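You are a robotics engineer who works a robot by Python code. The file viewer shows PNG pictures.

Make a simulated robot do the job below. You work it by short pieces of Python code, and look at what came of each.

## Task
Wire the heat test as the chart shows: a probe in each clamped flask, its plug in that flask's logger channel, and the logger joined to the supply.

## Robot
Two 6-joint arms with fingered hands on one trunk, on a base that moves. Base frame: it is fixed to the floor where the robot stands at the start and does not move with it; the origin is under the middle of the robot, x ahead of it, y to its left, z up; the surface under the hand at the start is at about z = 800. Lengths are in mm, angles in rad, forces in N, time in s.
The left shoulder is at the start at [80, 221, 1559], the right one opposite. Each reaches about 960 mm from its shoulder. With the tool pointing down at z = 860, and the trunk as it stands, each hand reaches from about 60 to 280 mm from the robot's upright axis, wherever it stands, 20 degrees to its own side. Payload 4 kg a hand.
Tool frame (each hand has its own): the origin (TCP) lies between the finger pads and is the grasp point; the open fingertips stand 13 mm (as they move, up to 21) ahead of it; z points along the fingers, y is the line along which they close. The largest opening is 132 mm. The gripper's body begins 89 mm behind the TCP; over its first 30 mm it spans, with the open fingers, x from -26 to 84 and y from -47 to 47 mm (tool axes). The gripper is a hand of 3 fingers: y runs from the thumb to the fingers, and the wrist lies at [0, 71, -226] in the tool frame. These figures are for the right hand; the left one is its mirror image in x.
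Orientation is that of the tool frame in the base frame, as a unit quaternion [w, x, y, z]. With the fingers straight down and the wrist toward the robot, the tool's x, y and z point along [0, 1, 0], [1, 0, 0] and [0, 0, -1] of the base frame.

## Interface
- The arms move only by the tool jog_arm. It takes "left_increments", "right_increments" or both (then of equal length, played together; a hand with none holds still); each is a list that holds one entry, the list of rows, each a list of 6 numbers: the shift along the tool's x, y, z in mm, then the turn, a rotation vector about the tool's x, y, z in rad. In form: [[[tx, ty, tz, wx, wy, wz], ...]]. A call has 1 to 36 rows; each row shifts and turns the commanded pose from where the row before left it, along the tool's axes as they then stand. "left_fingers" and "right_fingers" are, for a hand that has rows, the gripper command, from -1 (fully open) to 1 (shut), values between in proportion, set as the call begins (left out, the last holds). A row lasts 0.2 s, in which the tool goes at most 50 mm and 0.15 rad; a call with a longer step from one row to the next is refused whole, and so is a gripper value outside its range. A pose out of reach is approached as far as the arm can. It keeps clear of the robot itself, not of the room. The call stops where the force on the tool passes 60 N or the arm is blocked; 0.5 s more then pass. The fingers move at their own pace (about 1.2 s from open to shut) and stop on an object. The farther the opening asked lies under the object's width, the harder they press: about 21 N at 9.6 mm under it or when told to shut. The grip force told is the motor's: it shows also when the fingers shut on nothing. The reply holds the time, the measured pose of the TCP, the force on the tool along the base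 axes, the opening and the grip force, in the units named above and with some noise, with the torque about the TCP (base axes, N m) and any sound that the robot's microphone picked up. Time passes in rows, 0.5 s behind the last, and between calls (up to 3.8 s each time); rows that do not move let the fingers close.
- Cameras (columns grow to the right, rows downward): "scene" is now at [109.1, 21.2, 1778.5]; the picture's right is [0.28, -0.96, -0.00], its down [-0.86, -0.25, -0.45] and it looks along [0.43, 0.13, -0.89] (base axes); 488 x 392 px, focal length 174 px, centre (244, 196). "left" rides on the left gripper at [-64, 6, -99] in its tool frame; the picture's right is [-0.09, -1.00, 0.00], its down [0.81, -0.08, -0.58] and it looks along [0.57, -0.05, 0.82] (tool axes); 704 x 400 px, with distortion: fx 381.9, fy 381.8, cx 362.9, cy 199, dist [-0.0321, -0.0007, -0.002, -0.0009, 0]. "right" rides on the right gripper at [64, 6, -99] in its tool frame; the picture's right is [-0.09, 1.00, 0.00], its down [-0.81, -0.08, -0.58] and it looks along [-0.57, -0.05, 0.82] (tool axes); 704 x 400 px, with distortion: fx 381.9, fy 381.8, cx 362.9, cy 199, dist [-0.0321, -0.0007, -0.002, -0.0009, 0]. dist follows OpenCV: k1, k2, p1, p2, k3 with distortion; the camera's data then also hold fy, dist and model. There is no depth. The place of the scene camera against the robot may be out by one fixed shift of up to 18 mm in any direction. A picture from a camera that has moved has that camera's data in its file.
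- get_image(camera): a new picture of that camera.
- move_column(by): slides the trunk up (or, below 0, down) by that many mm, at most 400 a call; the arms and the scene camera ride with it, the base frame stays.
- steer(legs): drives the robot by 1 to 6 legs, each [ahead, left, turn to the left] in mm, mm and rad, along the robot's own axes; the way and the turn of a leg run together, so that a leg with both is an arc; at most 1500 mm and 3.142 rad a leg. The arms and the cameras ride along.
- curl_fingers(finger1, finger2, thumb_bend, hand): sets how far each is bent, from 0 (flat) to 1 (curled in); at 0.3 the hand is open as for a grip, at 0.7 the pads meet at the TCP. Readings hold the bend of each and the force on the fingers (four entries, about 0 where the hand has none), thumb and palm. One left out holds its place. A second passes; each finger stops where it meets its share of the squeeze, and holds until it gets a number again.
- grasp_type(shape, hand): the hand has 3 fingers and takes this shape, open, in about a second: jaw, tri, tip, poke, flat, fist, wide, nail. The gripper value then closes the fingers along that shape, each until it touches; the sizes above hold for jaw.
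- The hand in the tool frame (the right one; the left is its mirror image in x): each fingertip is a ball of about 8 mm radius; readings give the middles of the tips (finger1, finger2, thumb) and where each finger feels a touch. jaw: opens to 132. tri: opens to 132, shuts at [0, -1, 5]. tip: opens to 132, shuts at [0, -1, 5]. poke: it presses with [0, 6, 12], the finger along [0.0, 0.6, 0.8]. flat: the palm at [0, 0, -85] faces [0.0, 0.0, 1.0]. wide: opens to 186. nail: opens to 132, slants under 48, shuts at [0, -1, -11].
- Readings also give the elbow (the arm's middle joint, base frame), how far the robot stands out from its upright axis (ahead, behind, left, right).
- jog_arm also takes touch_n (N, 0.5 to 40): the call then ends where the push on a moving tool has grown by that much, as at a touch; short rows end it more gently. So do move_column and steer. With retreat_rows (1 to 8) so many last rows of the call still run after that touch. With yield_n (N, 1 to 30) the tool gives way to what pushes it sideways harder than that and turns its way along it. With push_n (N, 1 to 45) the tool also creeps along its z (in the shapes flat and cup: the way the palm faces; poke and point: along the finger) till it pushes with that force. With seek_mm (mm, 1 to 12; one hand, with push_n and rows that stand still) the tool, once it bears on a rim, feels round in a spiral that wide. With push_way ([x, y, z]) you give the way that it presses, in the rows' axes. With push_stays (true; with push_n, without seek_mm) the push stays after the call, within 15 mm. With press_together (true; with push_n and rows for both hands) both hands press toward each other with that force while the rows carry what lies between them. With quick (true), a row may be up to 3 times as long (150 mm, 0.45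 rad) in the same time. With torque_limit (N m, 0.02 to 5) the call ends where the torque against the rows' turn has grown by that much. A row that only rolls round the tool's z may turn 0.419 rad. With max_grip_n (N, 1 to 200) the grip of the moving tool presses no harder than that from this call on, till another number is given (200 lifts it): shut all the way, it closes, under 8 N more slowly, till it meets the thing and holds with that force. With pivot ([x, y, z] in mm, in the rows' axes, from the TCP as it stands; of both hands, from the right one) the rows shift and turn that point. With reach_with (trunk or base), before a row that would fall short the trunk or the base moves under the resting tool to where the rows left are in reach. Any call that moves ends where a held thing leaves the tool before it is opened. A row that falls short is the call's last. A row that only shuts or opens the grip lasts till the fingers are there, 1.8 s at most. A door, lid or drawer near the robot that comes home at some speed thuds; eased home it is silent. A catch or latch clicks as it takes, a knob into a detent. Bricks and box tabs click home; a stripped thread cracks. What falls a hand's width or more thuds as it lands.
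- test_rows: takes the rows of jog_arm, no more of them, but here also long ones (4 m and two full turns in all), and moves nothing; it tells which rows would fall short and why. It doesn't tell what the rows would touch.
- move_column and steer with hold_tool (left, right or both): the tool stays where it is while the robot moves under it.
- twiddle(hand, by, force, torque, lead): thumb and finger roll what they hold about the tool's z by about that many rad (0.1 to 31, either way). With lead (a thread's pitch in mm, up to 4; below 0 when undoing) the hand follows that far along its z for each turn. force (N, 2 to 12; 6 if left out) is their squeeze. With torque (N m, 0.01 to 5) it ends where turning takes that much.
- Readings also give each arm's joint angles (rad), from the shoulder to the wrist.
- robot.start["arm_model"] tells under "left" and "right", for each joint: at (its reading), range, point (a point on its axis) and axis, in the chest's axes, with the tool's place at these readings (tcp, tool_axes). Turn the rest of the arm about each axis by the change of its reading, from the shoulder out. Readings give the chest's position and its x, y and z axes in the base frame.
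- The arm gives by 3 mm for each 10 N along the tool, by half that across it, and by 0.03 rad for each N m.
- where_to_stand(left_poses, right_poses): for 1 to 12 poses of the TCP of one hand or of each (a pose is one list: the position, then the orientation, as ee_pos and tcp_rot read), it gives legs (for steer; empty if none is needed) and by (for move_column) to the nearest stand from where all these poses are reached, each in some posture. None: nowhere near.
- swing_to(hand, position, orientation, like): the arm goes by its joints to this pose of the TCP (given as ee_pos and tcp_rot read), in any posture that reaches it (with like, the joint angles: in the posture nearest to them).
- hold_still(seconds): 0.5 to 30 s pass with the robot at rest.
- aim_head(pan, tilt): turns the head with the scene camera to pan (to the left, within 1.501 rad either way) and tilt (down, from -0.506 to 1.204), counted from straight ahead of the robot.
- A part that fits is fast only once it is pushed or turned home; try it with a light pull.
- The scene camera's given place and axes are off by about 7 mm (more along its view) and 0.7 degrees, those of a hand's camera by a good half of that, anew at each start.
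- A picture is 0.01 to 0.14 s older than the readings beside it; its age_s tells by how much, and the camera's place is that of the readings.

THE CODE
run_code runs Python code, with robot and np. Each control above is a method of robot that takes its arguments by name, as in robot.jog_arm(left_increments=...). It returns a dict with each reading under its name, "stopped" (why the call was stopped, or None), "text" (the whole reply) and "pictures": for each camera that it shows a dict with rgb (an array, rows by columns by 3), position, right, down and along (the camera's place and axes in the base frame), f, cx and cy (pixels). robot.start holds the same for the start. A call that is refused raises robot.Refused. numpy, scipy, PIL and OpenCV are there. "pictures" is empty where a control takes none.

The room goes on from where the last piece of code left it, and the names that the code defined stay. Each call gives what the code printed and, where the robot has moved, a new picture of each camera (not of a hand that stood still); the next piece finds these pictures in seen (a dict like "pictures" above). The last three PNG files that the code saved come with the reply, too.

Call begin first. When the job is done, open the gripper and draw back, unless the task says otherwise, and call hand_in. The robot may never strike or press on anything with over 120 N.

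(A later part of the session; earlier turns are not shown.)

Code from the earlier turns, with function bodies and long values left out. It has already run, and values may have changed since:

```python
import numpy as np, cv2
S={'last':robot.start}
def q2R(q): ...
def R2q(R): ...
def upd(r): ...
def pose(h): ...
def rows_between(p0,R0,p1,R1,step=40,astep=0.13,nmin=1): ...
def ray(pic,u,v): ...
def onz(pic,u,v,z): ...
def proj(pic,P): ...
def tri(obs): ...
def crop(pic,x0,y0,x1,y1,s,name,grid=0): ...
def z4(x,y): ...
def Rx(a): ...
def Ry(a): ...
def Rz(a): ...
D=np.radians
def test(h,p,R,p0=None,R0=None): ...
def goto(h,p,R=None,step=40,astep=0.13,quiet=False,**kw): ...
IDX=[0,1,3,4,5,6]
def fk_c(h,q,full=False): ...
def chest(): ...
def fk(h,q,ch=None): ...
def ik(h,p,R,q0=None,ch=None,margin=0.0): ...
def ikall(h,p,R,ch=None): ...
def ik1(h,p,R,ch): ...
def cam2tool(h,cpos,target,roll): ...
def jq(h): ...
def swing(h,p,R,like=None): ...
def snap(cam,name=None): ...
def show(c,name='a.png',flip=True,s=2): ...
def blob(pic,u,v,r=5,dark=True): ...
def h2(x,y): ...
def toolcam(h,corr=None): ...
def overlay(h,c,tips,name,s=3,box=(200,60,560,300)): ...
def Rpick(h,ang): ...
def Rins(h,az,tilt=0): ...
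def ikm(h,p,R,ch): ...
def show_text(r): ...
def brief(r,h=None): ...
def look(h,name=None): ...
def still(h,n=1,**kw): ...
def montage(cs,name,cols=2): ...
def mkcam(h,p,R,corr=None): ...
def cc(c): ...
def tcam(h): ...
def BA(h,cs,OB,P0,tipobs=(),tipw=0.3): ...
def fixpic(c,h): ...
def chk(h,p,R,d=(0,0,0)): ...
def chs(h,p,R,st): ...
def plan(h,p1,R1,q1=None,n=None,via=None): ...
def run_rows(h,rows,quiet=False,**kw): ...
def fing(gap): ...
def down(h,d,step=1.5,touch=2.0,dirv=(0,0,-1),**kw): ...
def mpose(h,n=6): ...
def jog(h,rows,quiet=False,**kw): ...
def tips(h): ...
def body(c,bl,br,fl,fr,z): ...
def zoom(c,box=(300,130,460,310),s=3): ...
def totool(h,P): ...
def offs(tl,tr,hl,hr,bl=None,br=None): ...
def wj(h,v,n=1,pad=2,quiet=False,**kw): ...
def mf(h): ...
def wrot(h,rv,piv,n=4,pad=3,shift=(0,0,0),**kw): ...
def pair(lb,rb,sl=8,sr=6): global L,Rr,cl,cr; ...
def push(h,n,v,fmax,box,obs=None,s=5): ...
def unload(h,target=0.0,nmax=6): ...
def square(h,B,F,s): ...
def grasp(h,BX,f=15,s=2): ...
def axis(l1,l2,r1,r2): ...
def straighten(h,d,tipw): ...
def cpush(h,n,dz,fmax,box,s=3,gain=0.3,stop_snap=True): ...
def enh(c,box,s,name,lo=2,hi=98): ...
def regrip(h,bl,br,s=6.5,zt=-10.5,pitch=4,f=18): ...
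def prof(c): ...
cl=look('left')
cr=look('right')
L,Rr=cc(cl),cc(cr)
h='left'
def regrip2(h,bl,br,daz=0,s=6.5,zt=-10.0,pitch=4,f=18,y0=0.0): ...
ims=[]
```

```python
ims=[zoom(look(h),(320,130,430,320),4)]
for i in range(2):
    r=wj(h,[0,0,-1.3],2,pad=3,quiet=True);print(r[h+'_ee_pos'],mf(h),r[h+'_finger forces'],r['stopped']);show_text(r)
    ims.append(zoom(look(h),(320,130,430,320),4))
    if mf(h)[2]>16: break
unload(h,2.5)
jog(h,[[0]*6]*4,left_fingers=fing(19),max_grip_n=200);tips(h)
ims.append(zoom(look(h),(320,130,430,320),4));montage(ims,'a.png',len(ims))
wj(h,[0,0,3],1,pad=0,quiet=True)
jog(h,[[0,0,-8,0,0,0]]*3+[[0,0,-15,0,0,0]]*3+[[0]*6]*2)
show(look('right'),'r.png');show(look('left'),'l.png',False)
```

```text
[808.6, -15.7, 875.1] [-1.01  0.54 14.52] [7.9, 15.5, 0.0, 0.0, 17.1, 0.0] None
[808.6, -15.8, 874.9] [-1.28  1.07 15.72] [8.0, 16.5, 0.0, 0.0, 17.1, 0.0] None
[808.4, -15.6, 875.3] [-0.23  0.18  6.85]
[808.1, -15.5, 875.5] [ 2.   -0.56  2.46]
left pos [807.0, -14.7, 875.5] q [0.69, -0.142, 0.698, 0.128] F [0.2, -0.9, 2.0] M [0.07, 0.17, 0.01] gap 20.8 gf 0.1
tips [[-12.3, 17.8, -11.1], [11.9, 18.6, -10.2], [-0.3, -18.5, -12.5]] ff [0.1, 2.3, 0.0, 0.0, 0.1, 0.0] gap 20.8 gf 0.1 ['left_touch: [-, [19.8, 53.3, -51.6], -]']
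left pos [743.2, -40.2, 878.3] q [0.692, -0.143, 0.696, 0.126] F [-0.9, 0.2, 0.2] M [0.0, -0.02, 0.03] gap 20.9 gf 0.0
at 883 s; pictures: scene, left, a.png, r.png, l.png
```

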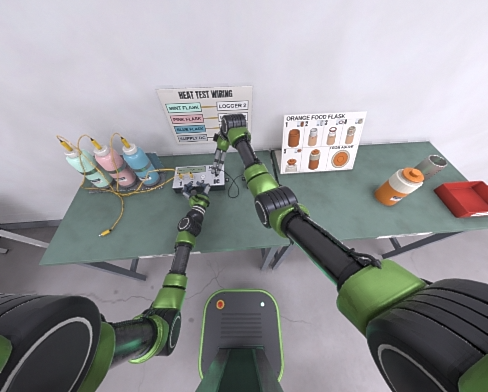

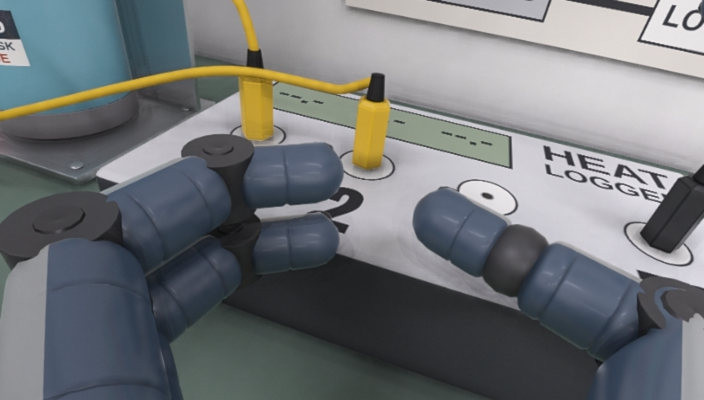

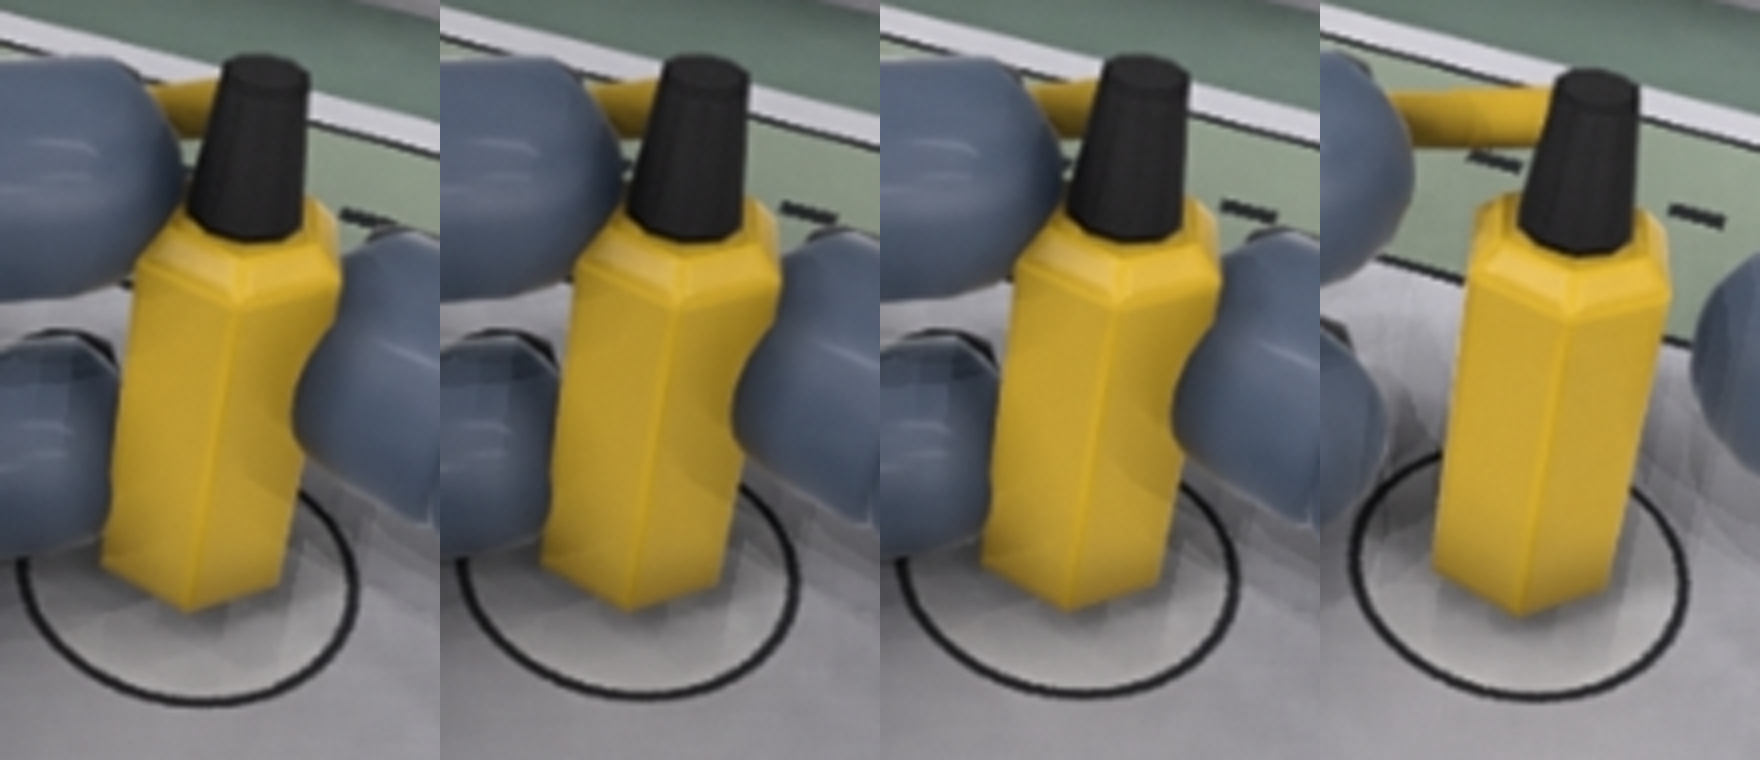

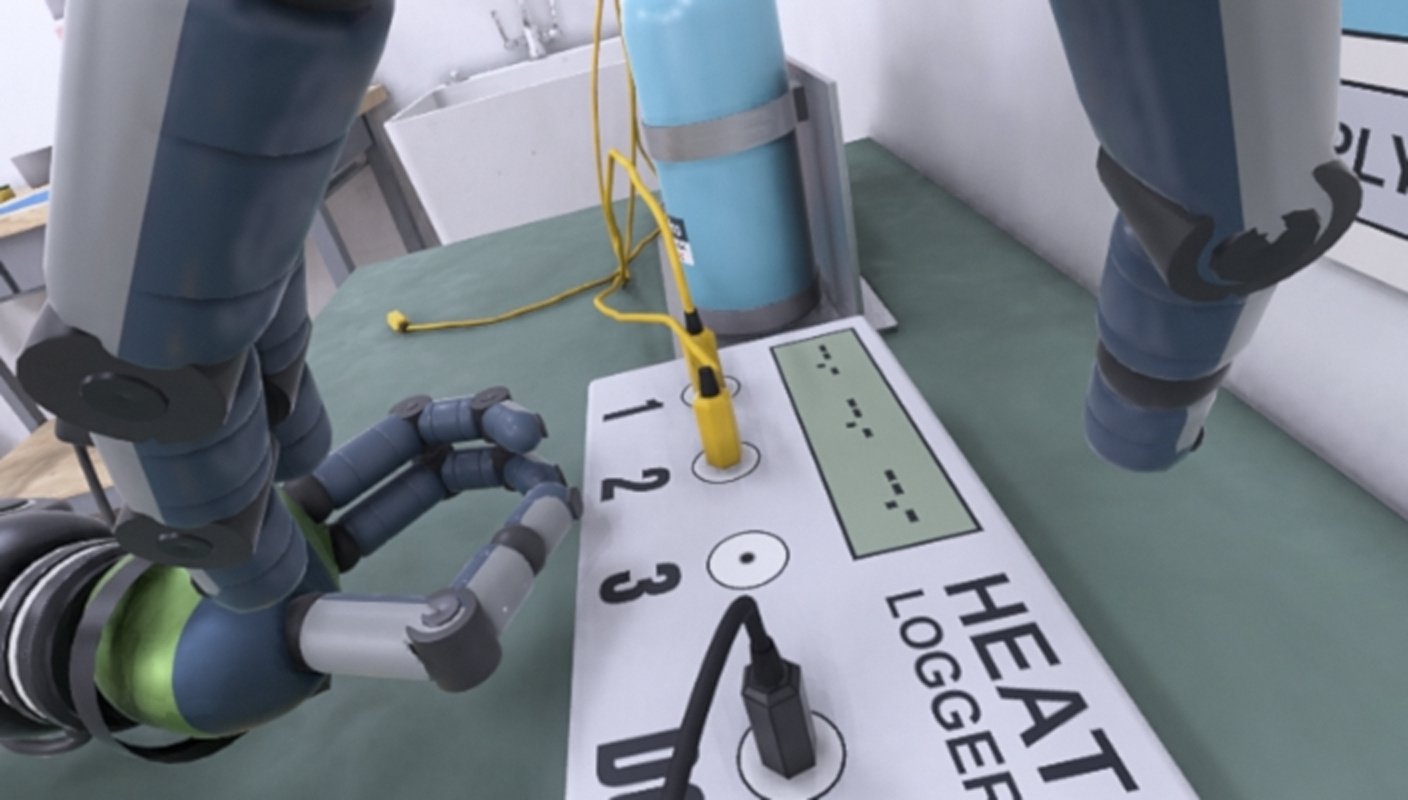

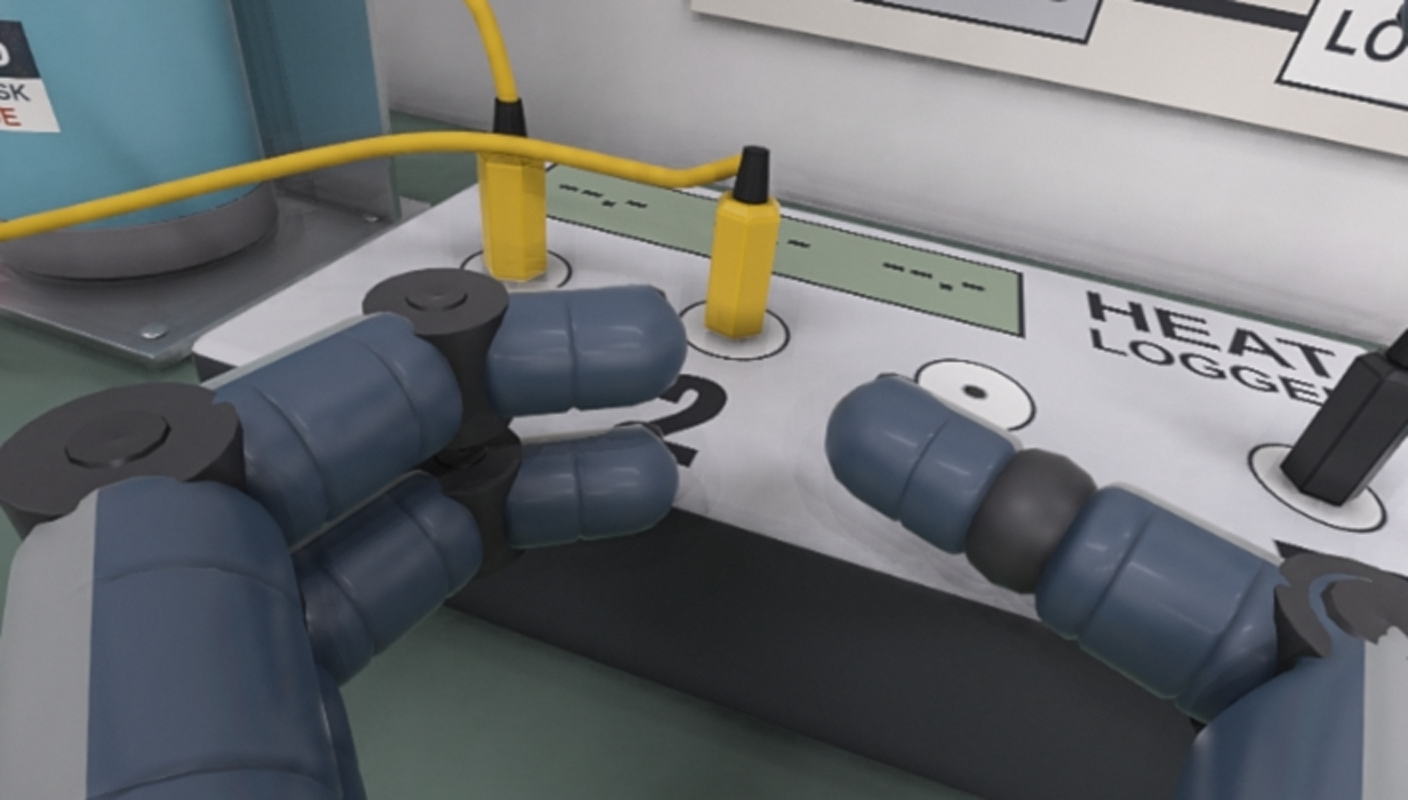

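```python
T=tcam('left')
def onx(c,u,v,x):
    o,d=ray(c,u,v);return o+d*(x-o[0])/d[0]
print('k1',onx(T,218,148,-22),'k2',onx(T,58,218,-23),'ring',onx(T,514,260,0),'tk',onx(T,682,303,-12))
k1=onx(T,218,148,-22)[1:];k2=onx(T,58,218,-23)[1:];tr=onx(T,514,260,0)[1:];tk=onx(T,682,303,-12)[1:]
segs=[((18,-11),k1,8.5),(k1,k2,10),((-18,-12.5),tr,8.5),(tr,tk,10.5)]
def clr(hand,az,zt,nb,r):
    z=np.array([np.cos(az),np.sin(az)]);y=np.array([-z[1],z[0]])*(1 if hand=='left' else -1)
    v=np.array(nb)-np.array(SOCK3);q=np.array([v@y,v@z+zt]);best=1e9
    for a,b,rr in segs:
        a,b=np.array(a,float),np.array(b,float);t=np.clip((q-a)@(b-a)/((b-a)@(b-a)),0,1);best=min(best,np.linalg.norm(q-a-t*(b-a))-rr-r)
    return round(best,1)
SOCK3=(801.5,-75)
for hand in ('right','left'):
    for az in (-5,0,5,10,15,20,25):
        print(hand,az,'ch2',clr(hand,D(az),-10,(797.5,-20.3),7.5),'DC',clr(hand,D(az),-10,(806,-145),8),'| outer',clr(hand,D(az),-3,(797.5,-20.3),7.5),clr(hand,D(az),-3,(806,-145),8))
bx0,by0=S['last']['robot x, y, heading'][:2]
for bx,by in [(45,150),(45,200),(90,150),(90,200),(90,250)]:
    off=np.array([bx0-bx,by0-by,0])
    for ang in (115,125):
        q,e=ik('right',np.array([520,335,798.])+off,Rpick('right',D(ang)),np.array([-0.7,0.2,0,1.8,-0.2,-1.2,-2.9]));print(bx,by,ang,q[IDX].round(2),round(e,1))
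```

```text
k1 [-22.     37.196 -22.551] k2 [-23.     53.262 -50.553] ring [  0.    -34.243 -27.646] tk [-12.    -56.443 -49.882]
right -5 ch2 2.4 DC 21.6 | outer 7.3 26.1
right 0 ch2 6.1 DC 18.9 | outer 11.1 22.7
right 5 ch2 9.6 DC 16.0 | outer 14.7 19.5
right 10 ch2 12.8 DC 12.6 | outer 18.4 16.1
right 15 ch2 16.1 DC 8.8 | outer 22.1 12.3
right 20 ch2 19.5 DC 4.6 | outer 25.6 8.0
right 25 ch2 22.8 DC -0.0 | outer 27.9 3.5
left -5 ch2 -0.9 DC 26.3 | outer 2.6 31.2
left 0 ch2 1.9 DC 22.5 | outer 5.9 27.4
left 5 ch2 4.6 DC 18.2 | outer 9.4 23.2
left 10 ch2 7.6 DC 13.6 | outer 13.0 18.6
left 15 ch2 10.8 DC 8.7 | outer 16.7 13.6
left 20 ch2 14.1 DC 3.4 | outer 20.4 8.4
left 25 ch2 17.5 DC -2.0 | outer 24.0 2.9
45 150 115 [-0.85  0.33  1.42 -0.29 -1.12 -2.69] 0.0
45 150 125 [-0.83  0.32  1.44 -0.15 -1.08 -2.91] 0.0
45 200 115 [-0.78  0.23  1.57 -0.23 -1.14 -2.78] 0.0
45 200 125 [-0.75  0.23  1.58 -0.1  -1.11 -2.99] 0.0
90 150 115 [-0.92  0.26  1.54 -0.33 -1.17 -2.63] 0.0
90 150 125 [-0.9   0.24  1.55 -0.2  -1.13 -2.84] 0.0
90 200 115 [-0.85  0.15  1.67 -0.28 -1.18 -2.71] 0.0
90 200 125 [-0.82  0.14  1.69 -0.14 -1.15 -2.92] 0.0
90 250 115 [-0.77  0.06  1.79 -0.22 -1.19 -2.8 ] 0.0
90 250 125 [-0.74  0.05  1.8  -0.09 -1.16 -3.  ] 1.4
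at 883 s; pictures: none, as the robot has not moved
```

```python
wj('left',[-60,0,25],3,pad=0,quiet=True)
goto('left',[620,40,1020],Rins('left',D(0)),step=30);print(jq('left'))
wj('right',[-20,-40,90],4,pad=0,quiet=True)
pr,Rr2=cam2tool('right',[560,-480,1170],[680,-230,960],D(180))
rows,path,w=plan('right',pr,Rr2,[-0.2,0.3,1.9,0.28,-1.24,-2.69]);print(pr,len(rows),w,path[-1][2])
assert w<1
run_rows('right',rows)
pl,Rl=cam2tool('left',[590,170,1160],[640,-80,960],D(180))
rows,path,w=plan('left',pl,Rl,[0.33,0.12,2.3,-0.23,-1.35,-2.47]);print(pl,len(rows),w,path[-1][2])
for p,R,q in path[::5]: print(p.round(0),(p+R@np.array([0,71,-226])).round(0),q.round(2))
```

```text
left pos [618.5, 41.6, 1017.9] q [0.707, -0.001, 0.707, 0.0] F [0.3, -0.3, 0.5] M [0.01, 0.02, -0.01] gap 20.9 gf 0.0
[ 0.642 -0.293  0.     2.124  1.508 -1.339  0.267]
[ 600.259 -397.207 1095.194] 12 0.0026290163306225134 [-0.169  0.379  0.     2.376 -0.141 -1.983 -2.618]
right pos [600.9, -397.4, 1093.2] q [0.135, -0.565, 0.81, 0.078] F [0.1, -0.6, 0.0] M [0.0, 0.01, 0.0] gap 131.0 gf 0.2
[-0.171  0.377  0.     2.386 -0.138 -1.988 -2.616]
Traceback (most recent call last):
  File "code192", line 9, in <module>
    rows,path,w=plan('left',pl,Rl,[0.33,0.12,2.3,-0.23,-1.35,-2.47]);print(pl,len(rows),w,path[-1][2])
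                ~~~~^^^^^^^^^^^^^^^^^^^^^^^^^^^^^^^^^^^^^^^^^^^^^^^^
  File "code35", line 8, in plan
    assert e<2,('no ik',q1,e)
           ^^^
AssertionError: ('no ik', array([ 0.497,  0.458,  0.   ,  2.169,  0.505, -1.943, -3.002]), 9.77574874584789)
at 890 s; pictures: scene, right, left
```

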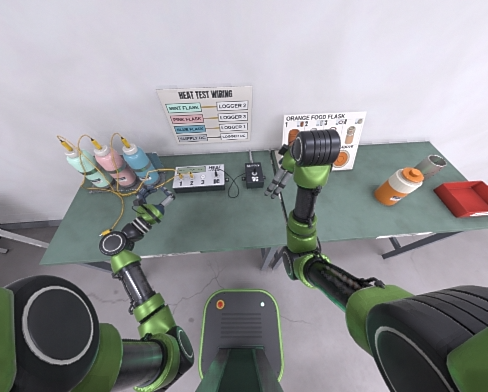

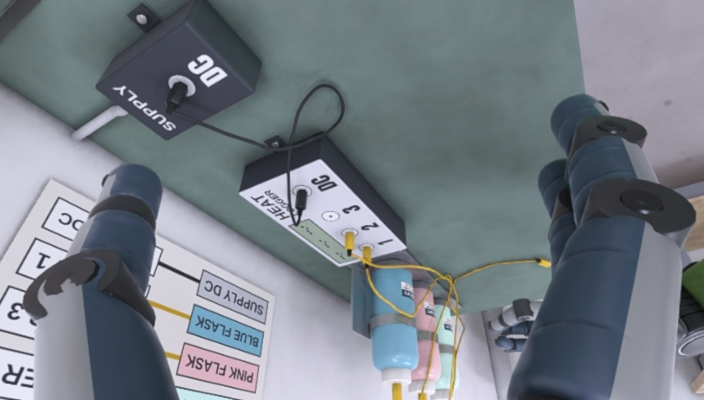

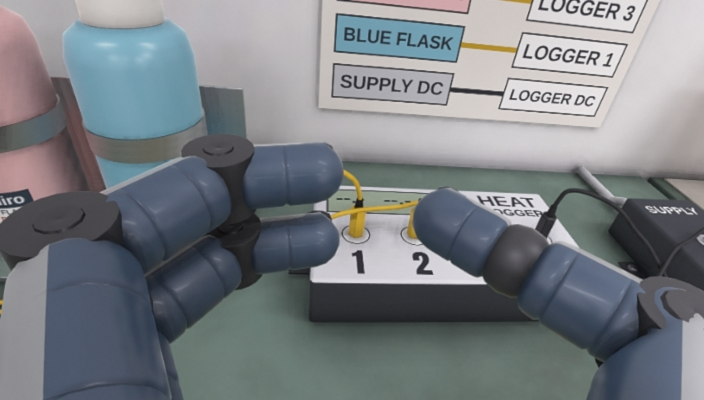

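```python
qp=np.array([0.33,0.12,0,2.46,-0.23,-1.35,-2.47]);pl,Rl=fk('left',qp);pl=pl+[-20,0,20]
rows,path,w=plan('left',pl,Rl,qp);print(pl,len(rows),w)
for p,R,q in path[::6]: print(p.round(0),(p+R@np.array([0,71,-226])).round(0),q.round(2))
assert w<1
run_rows('left',rows)
r=upd(robot.steer(legs=[[-25,0,0],[0,420,0]]));print(r['robot x, y, heading'],r['stopped'])
c=snap('scene','sC');crop(c,150,110,310,260,8,'a.png',10)
```

```text
[ 612.56   103.159 1117.658] 36 0.007122094870052514
[ 619.   41. 1018.] [ 393.  111. 1018.] [ 0.63 -0.28  0.    2.11  1.51 -1.33  0.26]
[ 618.   53. 1038.] [ 396.  135. 1031.] [ 0.69 -0.23  0.    2.1   1.23 -1.41 -0.44]
[ 617.   66. 1058.] [ 404.  169. 1073.] [ 0.76 -0.12  0.    2.13  0.98 -1.44 -1.09]
[ 615.   78. 1078.] [ 410.  175. 1147.] [ 0.76 -0.01  0.    2.25  0.71 -1.44 -1.63]
[ 614.   91. 1098.] [ 415.  130. 1221.] [ 0.64  0.08  0.    2.42  0.34 -1.45 -2.08]
[ 613.  103. 1118.] [ 433.   46. 1261.] [ 0.35  0.14  0.    2.53 -0.2  -1.44 -2.5 ]
left pos [611.7, 102.9, 1119.4] q [-0.12, 0.884, -0.316, 0.323] F [0.6, -0.8, 0.1] M [0.01, 0.0, 0.0] gap 20.9 gf 0.0
[ 0.361  0.131  0.     2.555 -0.194 -1.445 -2.503]
[73.2, 149.9, -0.003] None
at 901 s; pictures: scene, right, left, a.png
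```

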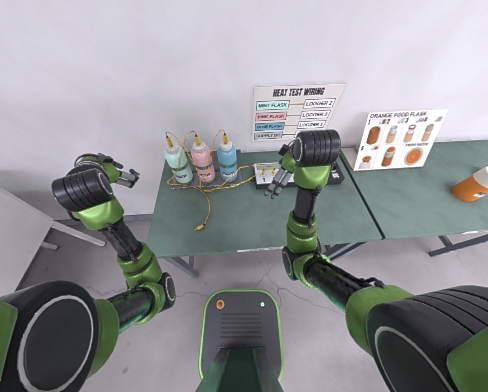

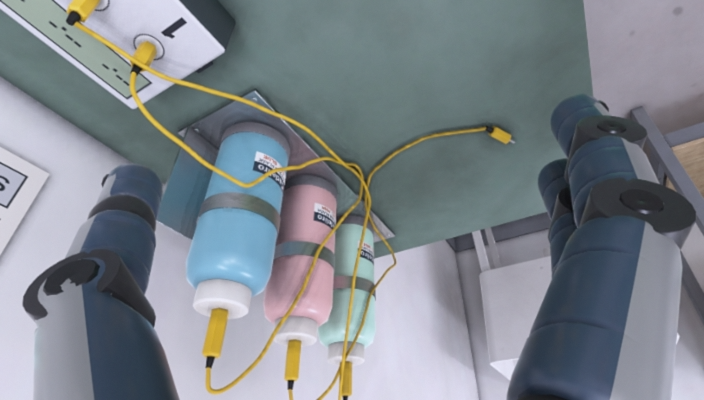

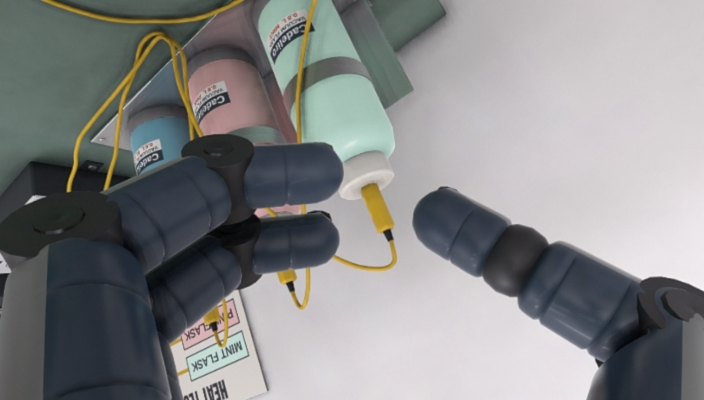

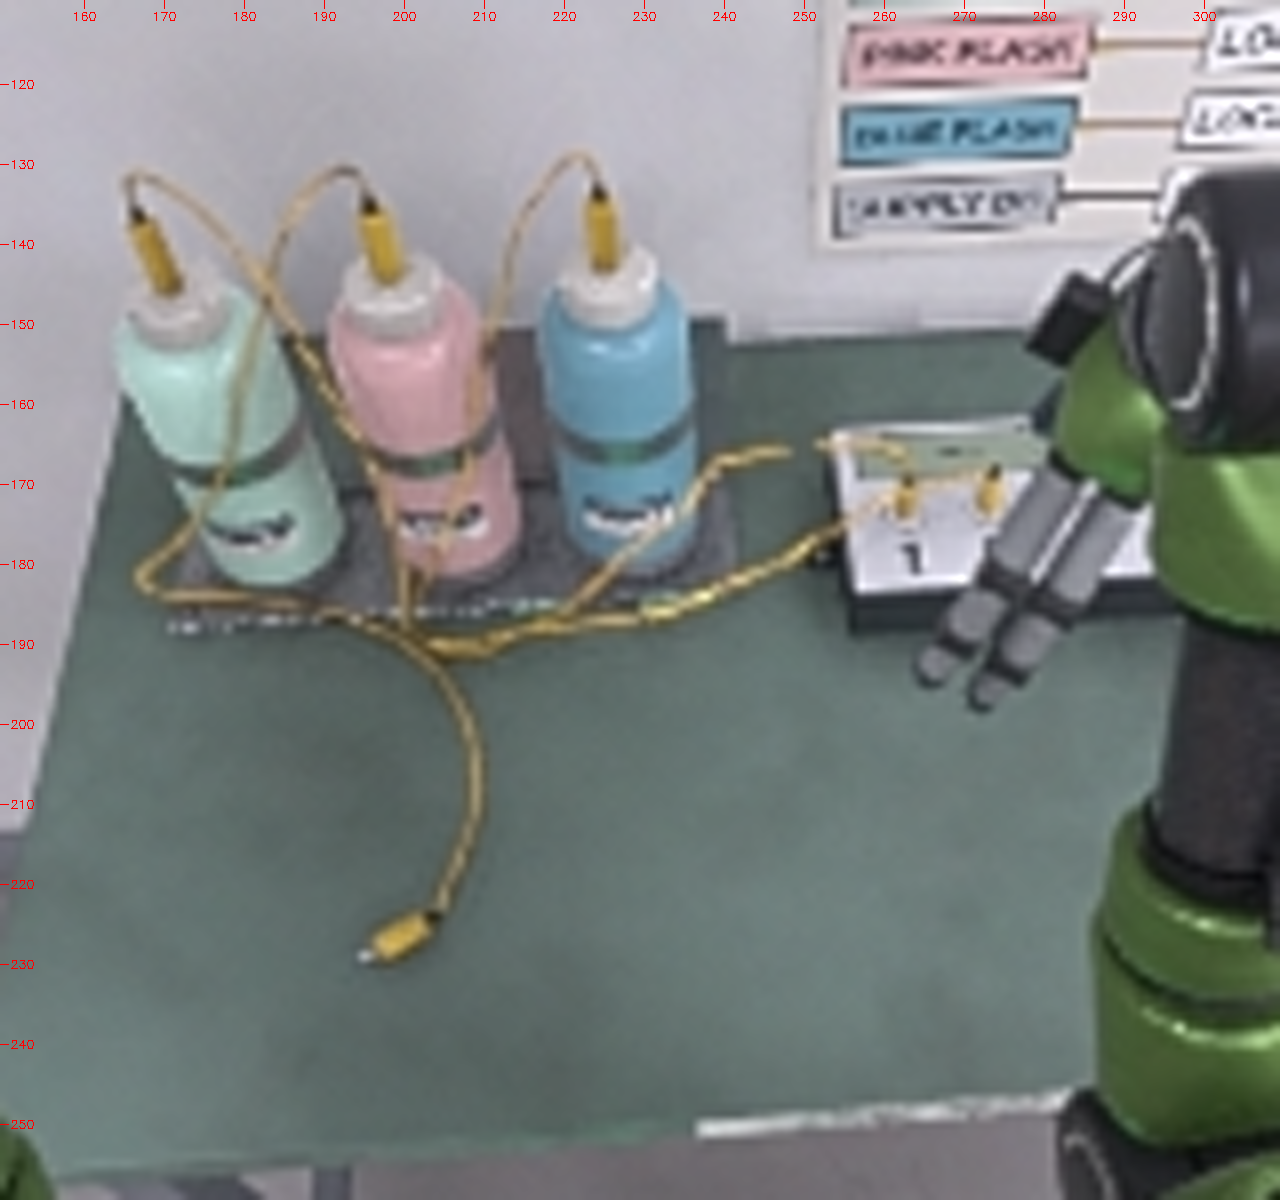

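```python
wj('left',[0,100,0],4,pad=0,quiet=True,left_fingers=-1)
h='right'
rows,path,w=plan(h,[530,200,950],Rpick('right',D(100)),[-0.6,0.2,1.9,-0.2,-1.5,-2.8]);print(len(rows),w,path[-1][2]);assert w<1
run_rows(h,rows,right_fingers=fing(22))
rows,path,w=plan(h,[521,333,845],Rpick('right',D(120)),[-0.88,0.3,1.6,-0.25,-1.2,-2.8]);print(len(rows),w,path[-1][2]);assert w<1
run_rows(h,rows)
c=look(h,'PC1');show(c,'a.png',False)
```

```text
7 0.0021981430321824018 [-0.688  0.22   0.     2.058 -0.319 -1.643 -2.759]
right pos [531.4, 198.6, 951.2] q [0.0, 0.767, -0.642, -0.002] F [0.2, -1.0, 0.2] M [0.0, 0.01, 0.0] gap 23.5 gf 0.1
[-0.693  0.22   0.     2.072 -0.321 -1.655 -2.761]
5 0.002061190622326662 [-0.867  0.295  0.     1.615 -0.226 -1.25  -2.803]
right pos [521.2, 334.0, 846.1] q [-0.001, 0.866, -0.499, 0.002] F [-0.5, 0.0, 0.1] M [0.04, 0.02, -0.05] gap 21.1 gf 0.2
[-0.878  0.29   0.     1.627 -0.237 -1.253 -2.794]
at 907 s; pictures: scene, right, left, a.png
```

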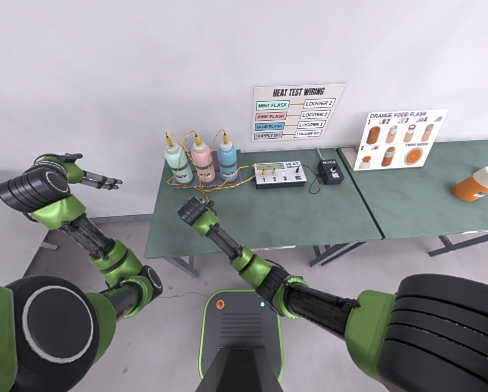

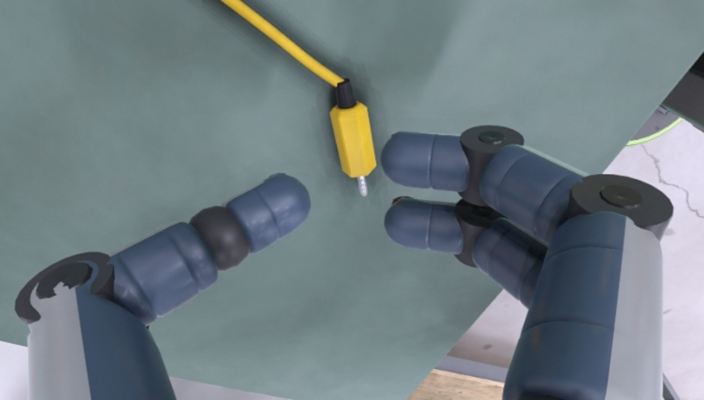

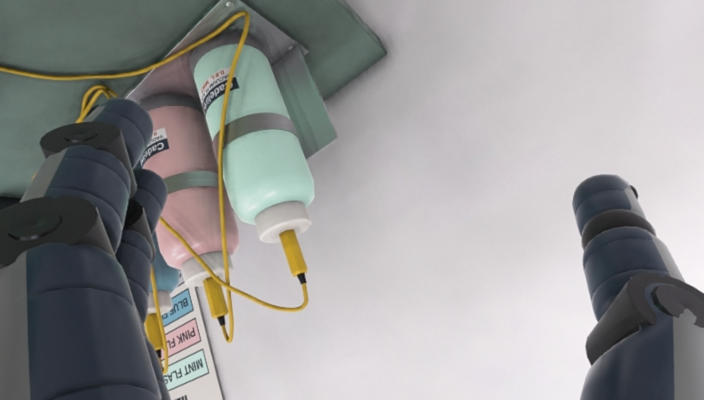

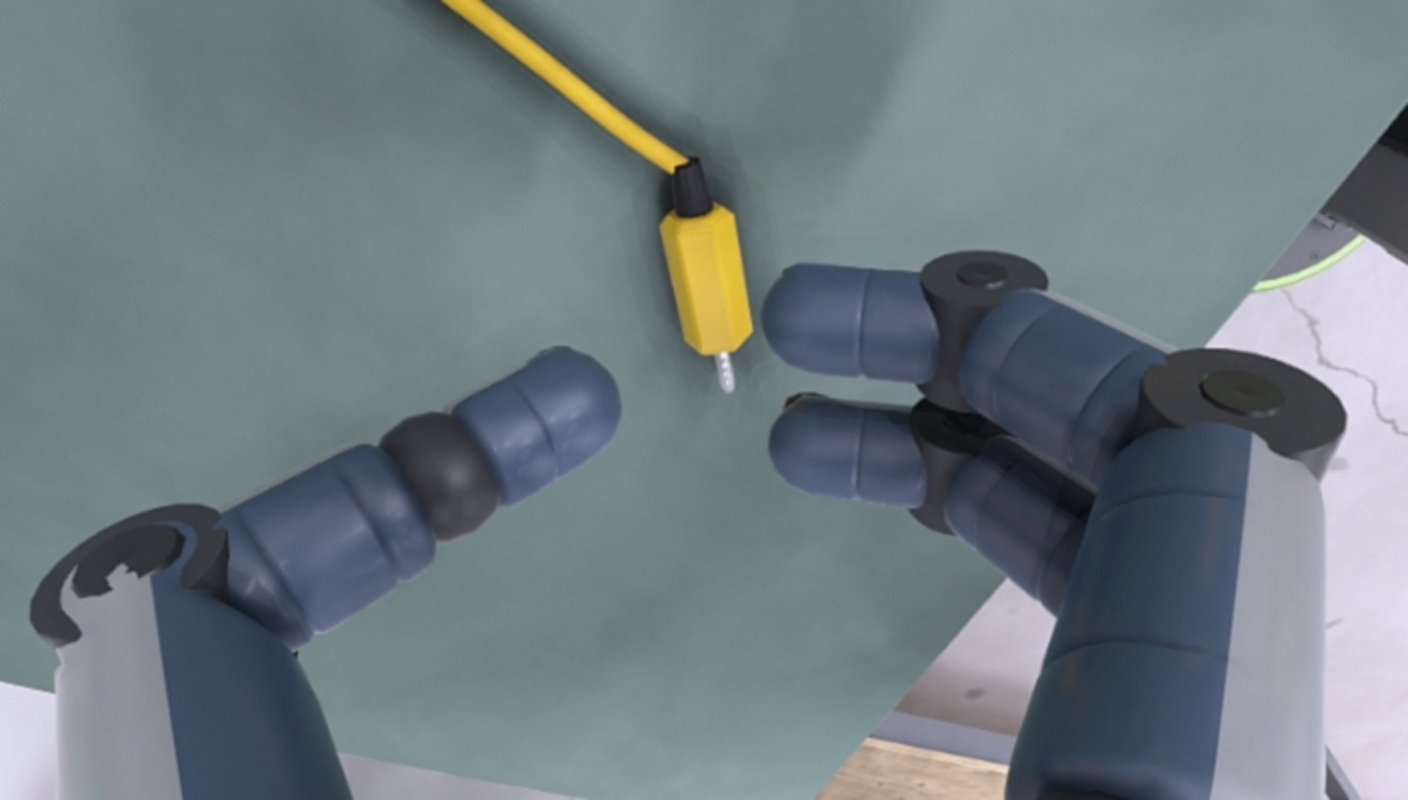

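```python
B,F=body(cc(c),h2(660,228),h2(735,215),h2(683,339),h2(753,329),807)
d=(F-B)/np.linalg.norm(F-B);g=B+10*d;ang=np.arctan2(d[1],d[0]);R=Rpick(h,ang);print(ik(h,[g[0],g[1],798],R,jq(h)))
goto(h,[g[0],g[1],822],R,step=10,quiet=True)
down(h,28,step=1.2,touch=2.5)
c=look(h,'PC2');crop(c,270,100,430,300,5,'a.png',10)
```

```text
back [524.38  329.114 807.   ] front [510.148 350.659 807.   ] len 25.8 w 15.0 15.3 ang 123.4
(array([-0.867,  0.276,  0.   ,  1.504, -0.198, -1.11 , -2.834]), 0.0020377072046058303)
right pos [518.7, 338.0, 800.2] q [0.0, 0.88, -0.475, 0.002] F [0.5, -0.7, -0.4] M [-0.03, 0.0, 0.02] gap 21.7 gf 0.1
STOPPED stopped in row 21 (right hand): the force on the tool changed by as much as was asked; the commanded pose now lies on the row's line, as far along as the tool got
stopped in row 21 (right hand): the force on the tool changed by as much as was asked; the commanded pose now lies on the row's line, as far along as the tool got
at 912 s; pictures: scene, right, a.png
```

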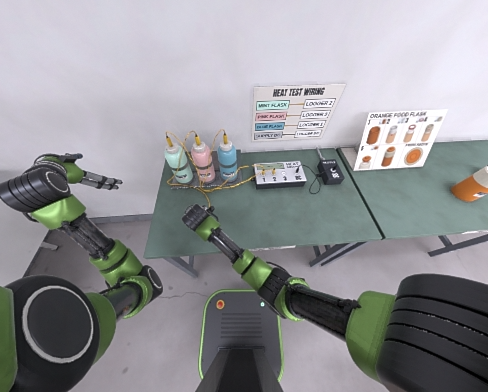

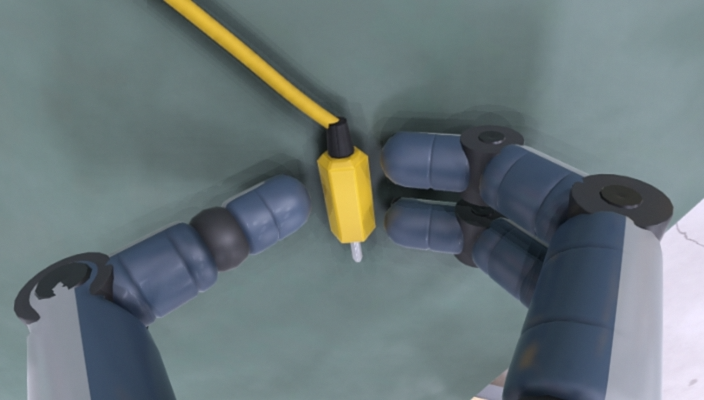

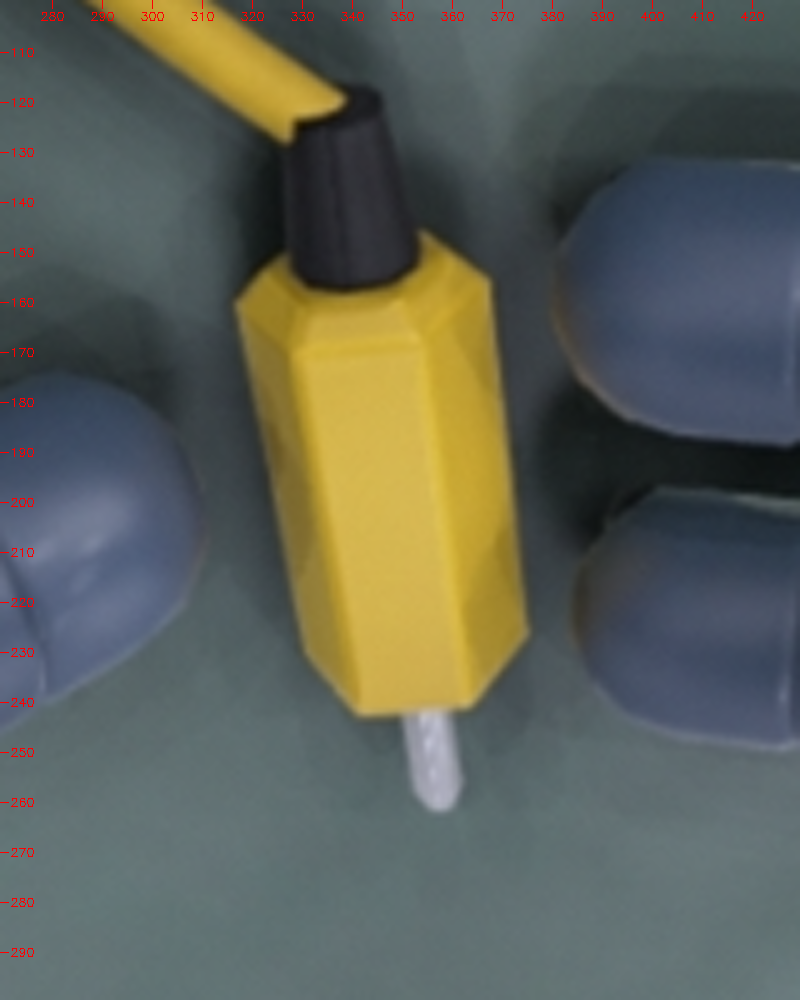

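```python
B,F=body(tcam(h),(316.8,160.5),(367.5,155.7),(330.3,230),(375.3,226),-8.3)
square(h,B,F,10)
grasp(h,(270,100,430,300),f=9,s=3)
```

```text
back [12.173 -0.68  -8.3  ] front [-13.927  -0.388  -8.3  ] len 26.1 w 14.6 14.8 ang 179.4
shift [ 2.173 -0.568] turn -0.641704570586527
right pos [519.9, 338.1, 799.0] q [0.0, 0.882, -0.472, 0.001] F [0.0, 0.3, 2.2] M [-0.04, 0.02, 0.0] gap 10.6 gf 5.1
tips [[11.8, 13.2, -10.0], [-12.0, 12.6, -10.9], [-0.4, -14.0, -11.8]] ff [2.1, 2.1, 0.1, 0.0, 5.4, 0.0] gap 10.6 gf 5.1 ['right_touch: [[11.7, 7.2, -7.1], [-11.1, 6.2, -7.6], [0.1, -8.3, -7.9]]']
tips [[11.5, 11.0, -11.4], [-12.1, 10.5, -11.8], [0.0, -13.5, -13.1]] ff [1.2, 1.1, 0.0, 0.0, 2.1, 0.0] gap 9.0 gf 5.3 ['right_touch: [[11.6, 5.5, -6.6], [-9.2, 4.9, -4.7], [-0.3, -7.0, -8.0]]']
right pos [519.3, 336.4, 804.0] q [0.0, 0.882, -0.472, 0.001] F [0.8, 0.1, 0.2] M [0.01, 0.03, 0.0] gap 7.5 gf 9.2
tips [[11.5, 11.0, -11.4], [-12.1, 10.5, -11.8], [-0.2, -12.0, -14.2]] ff [3.4, 3.6, 0.0, 0.0, 6.3, 0.0] gap 7.5 gf 9.2 ['right_touch: [[11.6, 4.5, -5.5], [-8.9, 5.1, -4.4], [0.4, -6.4, -10.1]]']
at 918 s; pictures: scene, right, a.png
```

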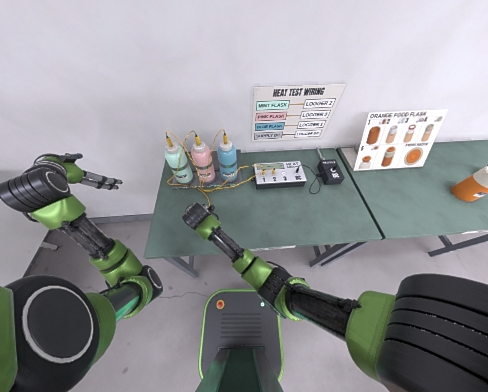

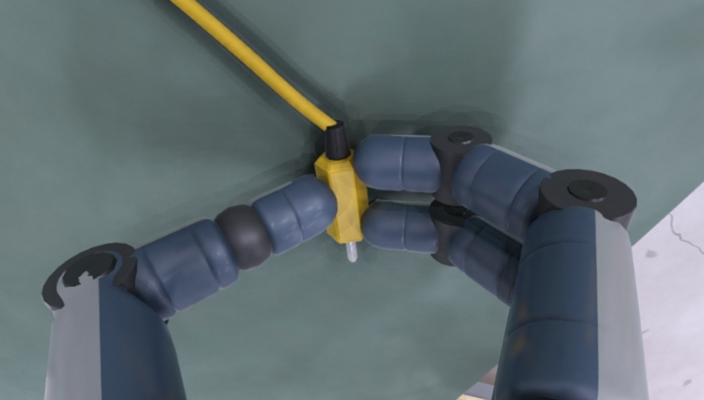

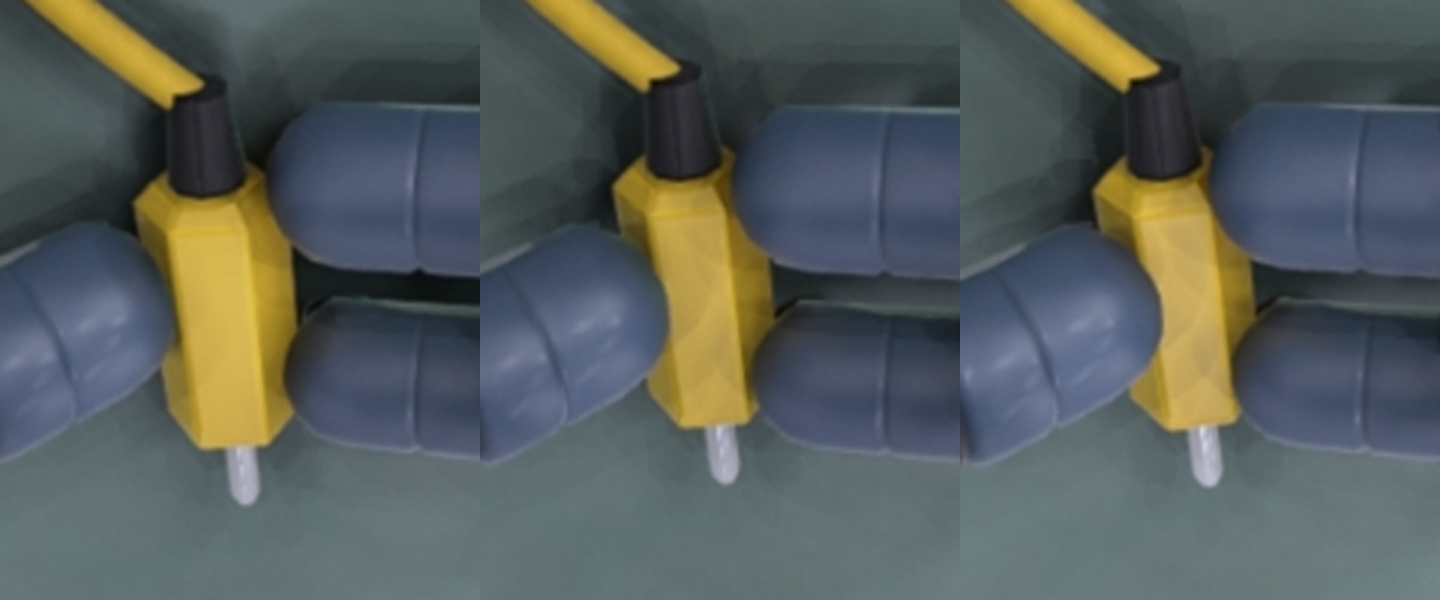

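```python
goto(h,[530,320,850],step=12,quiet=True,max_grip_n=8,right_fingers=1)
goto(h,[570,200,930],Rpick('right',D(75)),step=20);tips(h);print(jq(h))
rows,path,w=plan(h,[620,100,960],Rins('right',D(9)),[0.0,-0.2,1.9,1.5,-0.9,0.1]);print(len(rows),w)
for p,R,q in path[::6]: print(p.round(0),(p+R@np.array([0,71,-226])).round(0),q.round(2))
print(ik(h,[805,-74,886],Rins('right',D(9)),path[-1][2]))
for cam,roll in (([820,130,1030],180),([815,120,1040],170),([800,120,1040],180)):
    pl,Rl=cam2tool('left',cam,[801,-75,880],D(roll));print(pl.round(0),(pl+Rl@np.array([0,71,-226])).round(0),ik('left',pl,Rl,np.array([-0.38,0.9,0,0.9,0.17,-1.17,-2.67])))
assert w<1
run_rows(h,rows);tips(h)
```

```text
right pos [570.3, 201.6, 929.4] q [0.0, -0.609, 0.793, 0.002] F [-0.2, -0.1, 0.2] M [0.0, 0.01, 0.02] gap 6.9 gf 8.3
tips [[11.5, 11.0, -11.4], [-12.1, 10.5, -11.8], [0.0, -13.0, -11.9]] ff [3.1, 3.4, 0.1, 0.0, 6.2, 0.0] gap 6.9 gf 8.3 ['right_touch: [[10.4, 5.8, -4.2], [-9.1, 4.9, -3.7], [-0.3, -6.9, -8.0]]']
[-0.688  0.304  0.     1.871 -0.548 -1.696 -2.4  ]
46 0.00221948713833705
[570. 202. 929.] [ 502.  219. 1156.] [-0.68  0.31  0.    1.85 -0.54 -1.69 -2.4 ]
[581. 180. 936.] [ 527.   71. 1139.] [-0.35  0.17  0.    2.    0.02 -1.57 -2.06]
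[592. 158. 943.] [ 530.  -39. 1059.] [-0.08  0.04  0.    1.91  0.56 -1.4  -1.67]
[602. 136. 949.] [490. -71. 969.] [ 0.   -0.11  0.    1.8   1.   -1.23 -1.17]
[613. 115. 956.] [432. -37. 938.] [-0.11 -0.25  0.    1.85  1.35 -0.92 -0.47]
(array([ 0.241,  0.251,  0.   ,  1.131,  1.665, -1.108, -0.208]), 0.0018139556724756786)
[813.  37. 958.] [ 750.  122. 1169.] (array([-0.393,  0.867,  0.   ,  0.937,  0.113, -1.025, -2.829]), 0.006333739325718922)
[810.  31. 962.] [ 766.   95. 1186.] (array([-0.421,  0.988,  0.   ,  0.749, -0.012, -1.101, -2.653]), 0.0062075350186895206)
[802.  31. 962.] [ 731.   97. 1178.] (array([-0.44 ,  0.844,  0.   ,  1.005, -0.048, -1.088, -2.682]), 0.006293264880717263)
right pos [619.5, 97.9, 959.6] q [-0.056, 0.705, 0.056, 0.705] F [-0.7, 0.5, -0.1] M [0.01, 0.02, 0.01] gap 7.3 gf 8.0
[-0.239 -0.316  0.     1.969  1.456 -0.627  0.141]
tips [[11.5, 11.0, -11.4], [-12.1, 10.5, -11.8], [-0.7, -11.8, -12.4]] ff [3.1, 3.5, 0.1, 0.0, 6.1, 0.1] gap 7.3 gf 8.0 ['right_touch: [[10.1, 4.5, -3.6], [-10.2, 5.1, -2.7], [0.1, -6.1, -9.6]]']
at 931 s; pictures: scene, right
```

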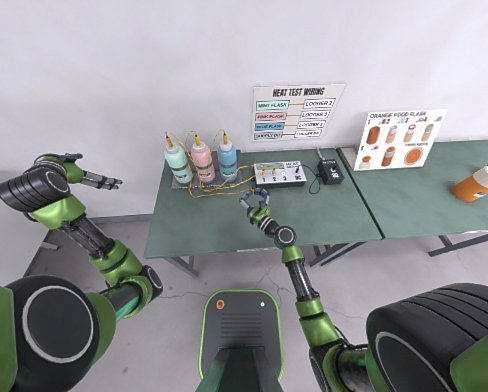

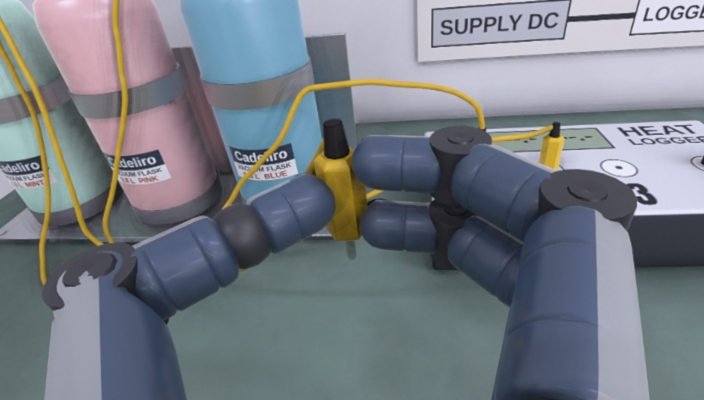

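```python
goto(h,[690,-75,945],step=20);tips(h)
pl,Rl=cam2tool('left',[810,115,1040],[801,-75,880],D(178))
rows,path,w=plan('left',[620,200,1130],Rl,[-0.3,0.4,2.0,0,-1.5,-2.7]);print(len(rows),w);assert w<1
for p,R,q in path[::4]: print(p.round(0),(p+R@np.array([0,71,-226])).round(0),q.round(2))
run_rows('left',rows)
goto('left',[pl[0]-90,pl[1]-20,1090],step=30,quiet=True)
show(look('left'),'l.png');show(look('right'),'r.png',False)
```

```text
right pos [690.2, -73.8, 944.1] q [-0.057, 0.705, 0.057, 0.705] F [0.9, -0.3, -0.4] M [0.03, -0.01, 0.02] gap 7.3 gf 8.1
tips [[11.5, 11.0, -11.4], [-12.1, 10.5, -11.8], [-0.7, -11.8, -12.4]] ff [3.0, 3.4, 0.0, 0.0, 6.2, 0.0] gap 7.3 gf 8.1 ['right_touch: [[9.7, 5.0, -4.1], [-10.1, 5.2, -3.5], [-0.3, -6.5, -8.7]]']
14 0.0061271273012592714
[ 588.  625. 1119.] [ 408.  568. 1262.] [ 0.64  0.23  0.    2.39  0.08 -1.38 -2.63]
[ 597.  503. 1122.] [ 432.  501. 1292.] [ 0.42  0.29  0.    2.45  0.12 -1.65 -2.69]
[ 606.  382. 1125.] [ 474.  421. 1318.] [ 0.15  0.4   0.    2.4   0.12 -1.85 -2.73]
[ 615.  261. 1128.] [ 528.  323. 1340.] [-0.13  0.53  0.    2.23  0.11 -1.96 -2.78]
left pos [617.7, 199.5, 1128.7] q [-0.096, -0.659, 0.741, -0.085] F [-0.2, 0.2, -0.8] M [0.04, 0.03, -0.01] gap 131.9 gf 0.0
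[-0.258  0.595  0.     2.131  0.11  -1.991 -2.82 ]
at 941 s; pictures: scene, right, left, l.png, r.png
```

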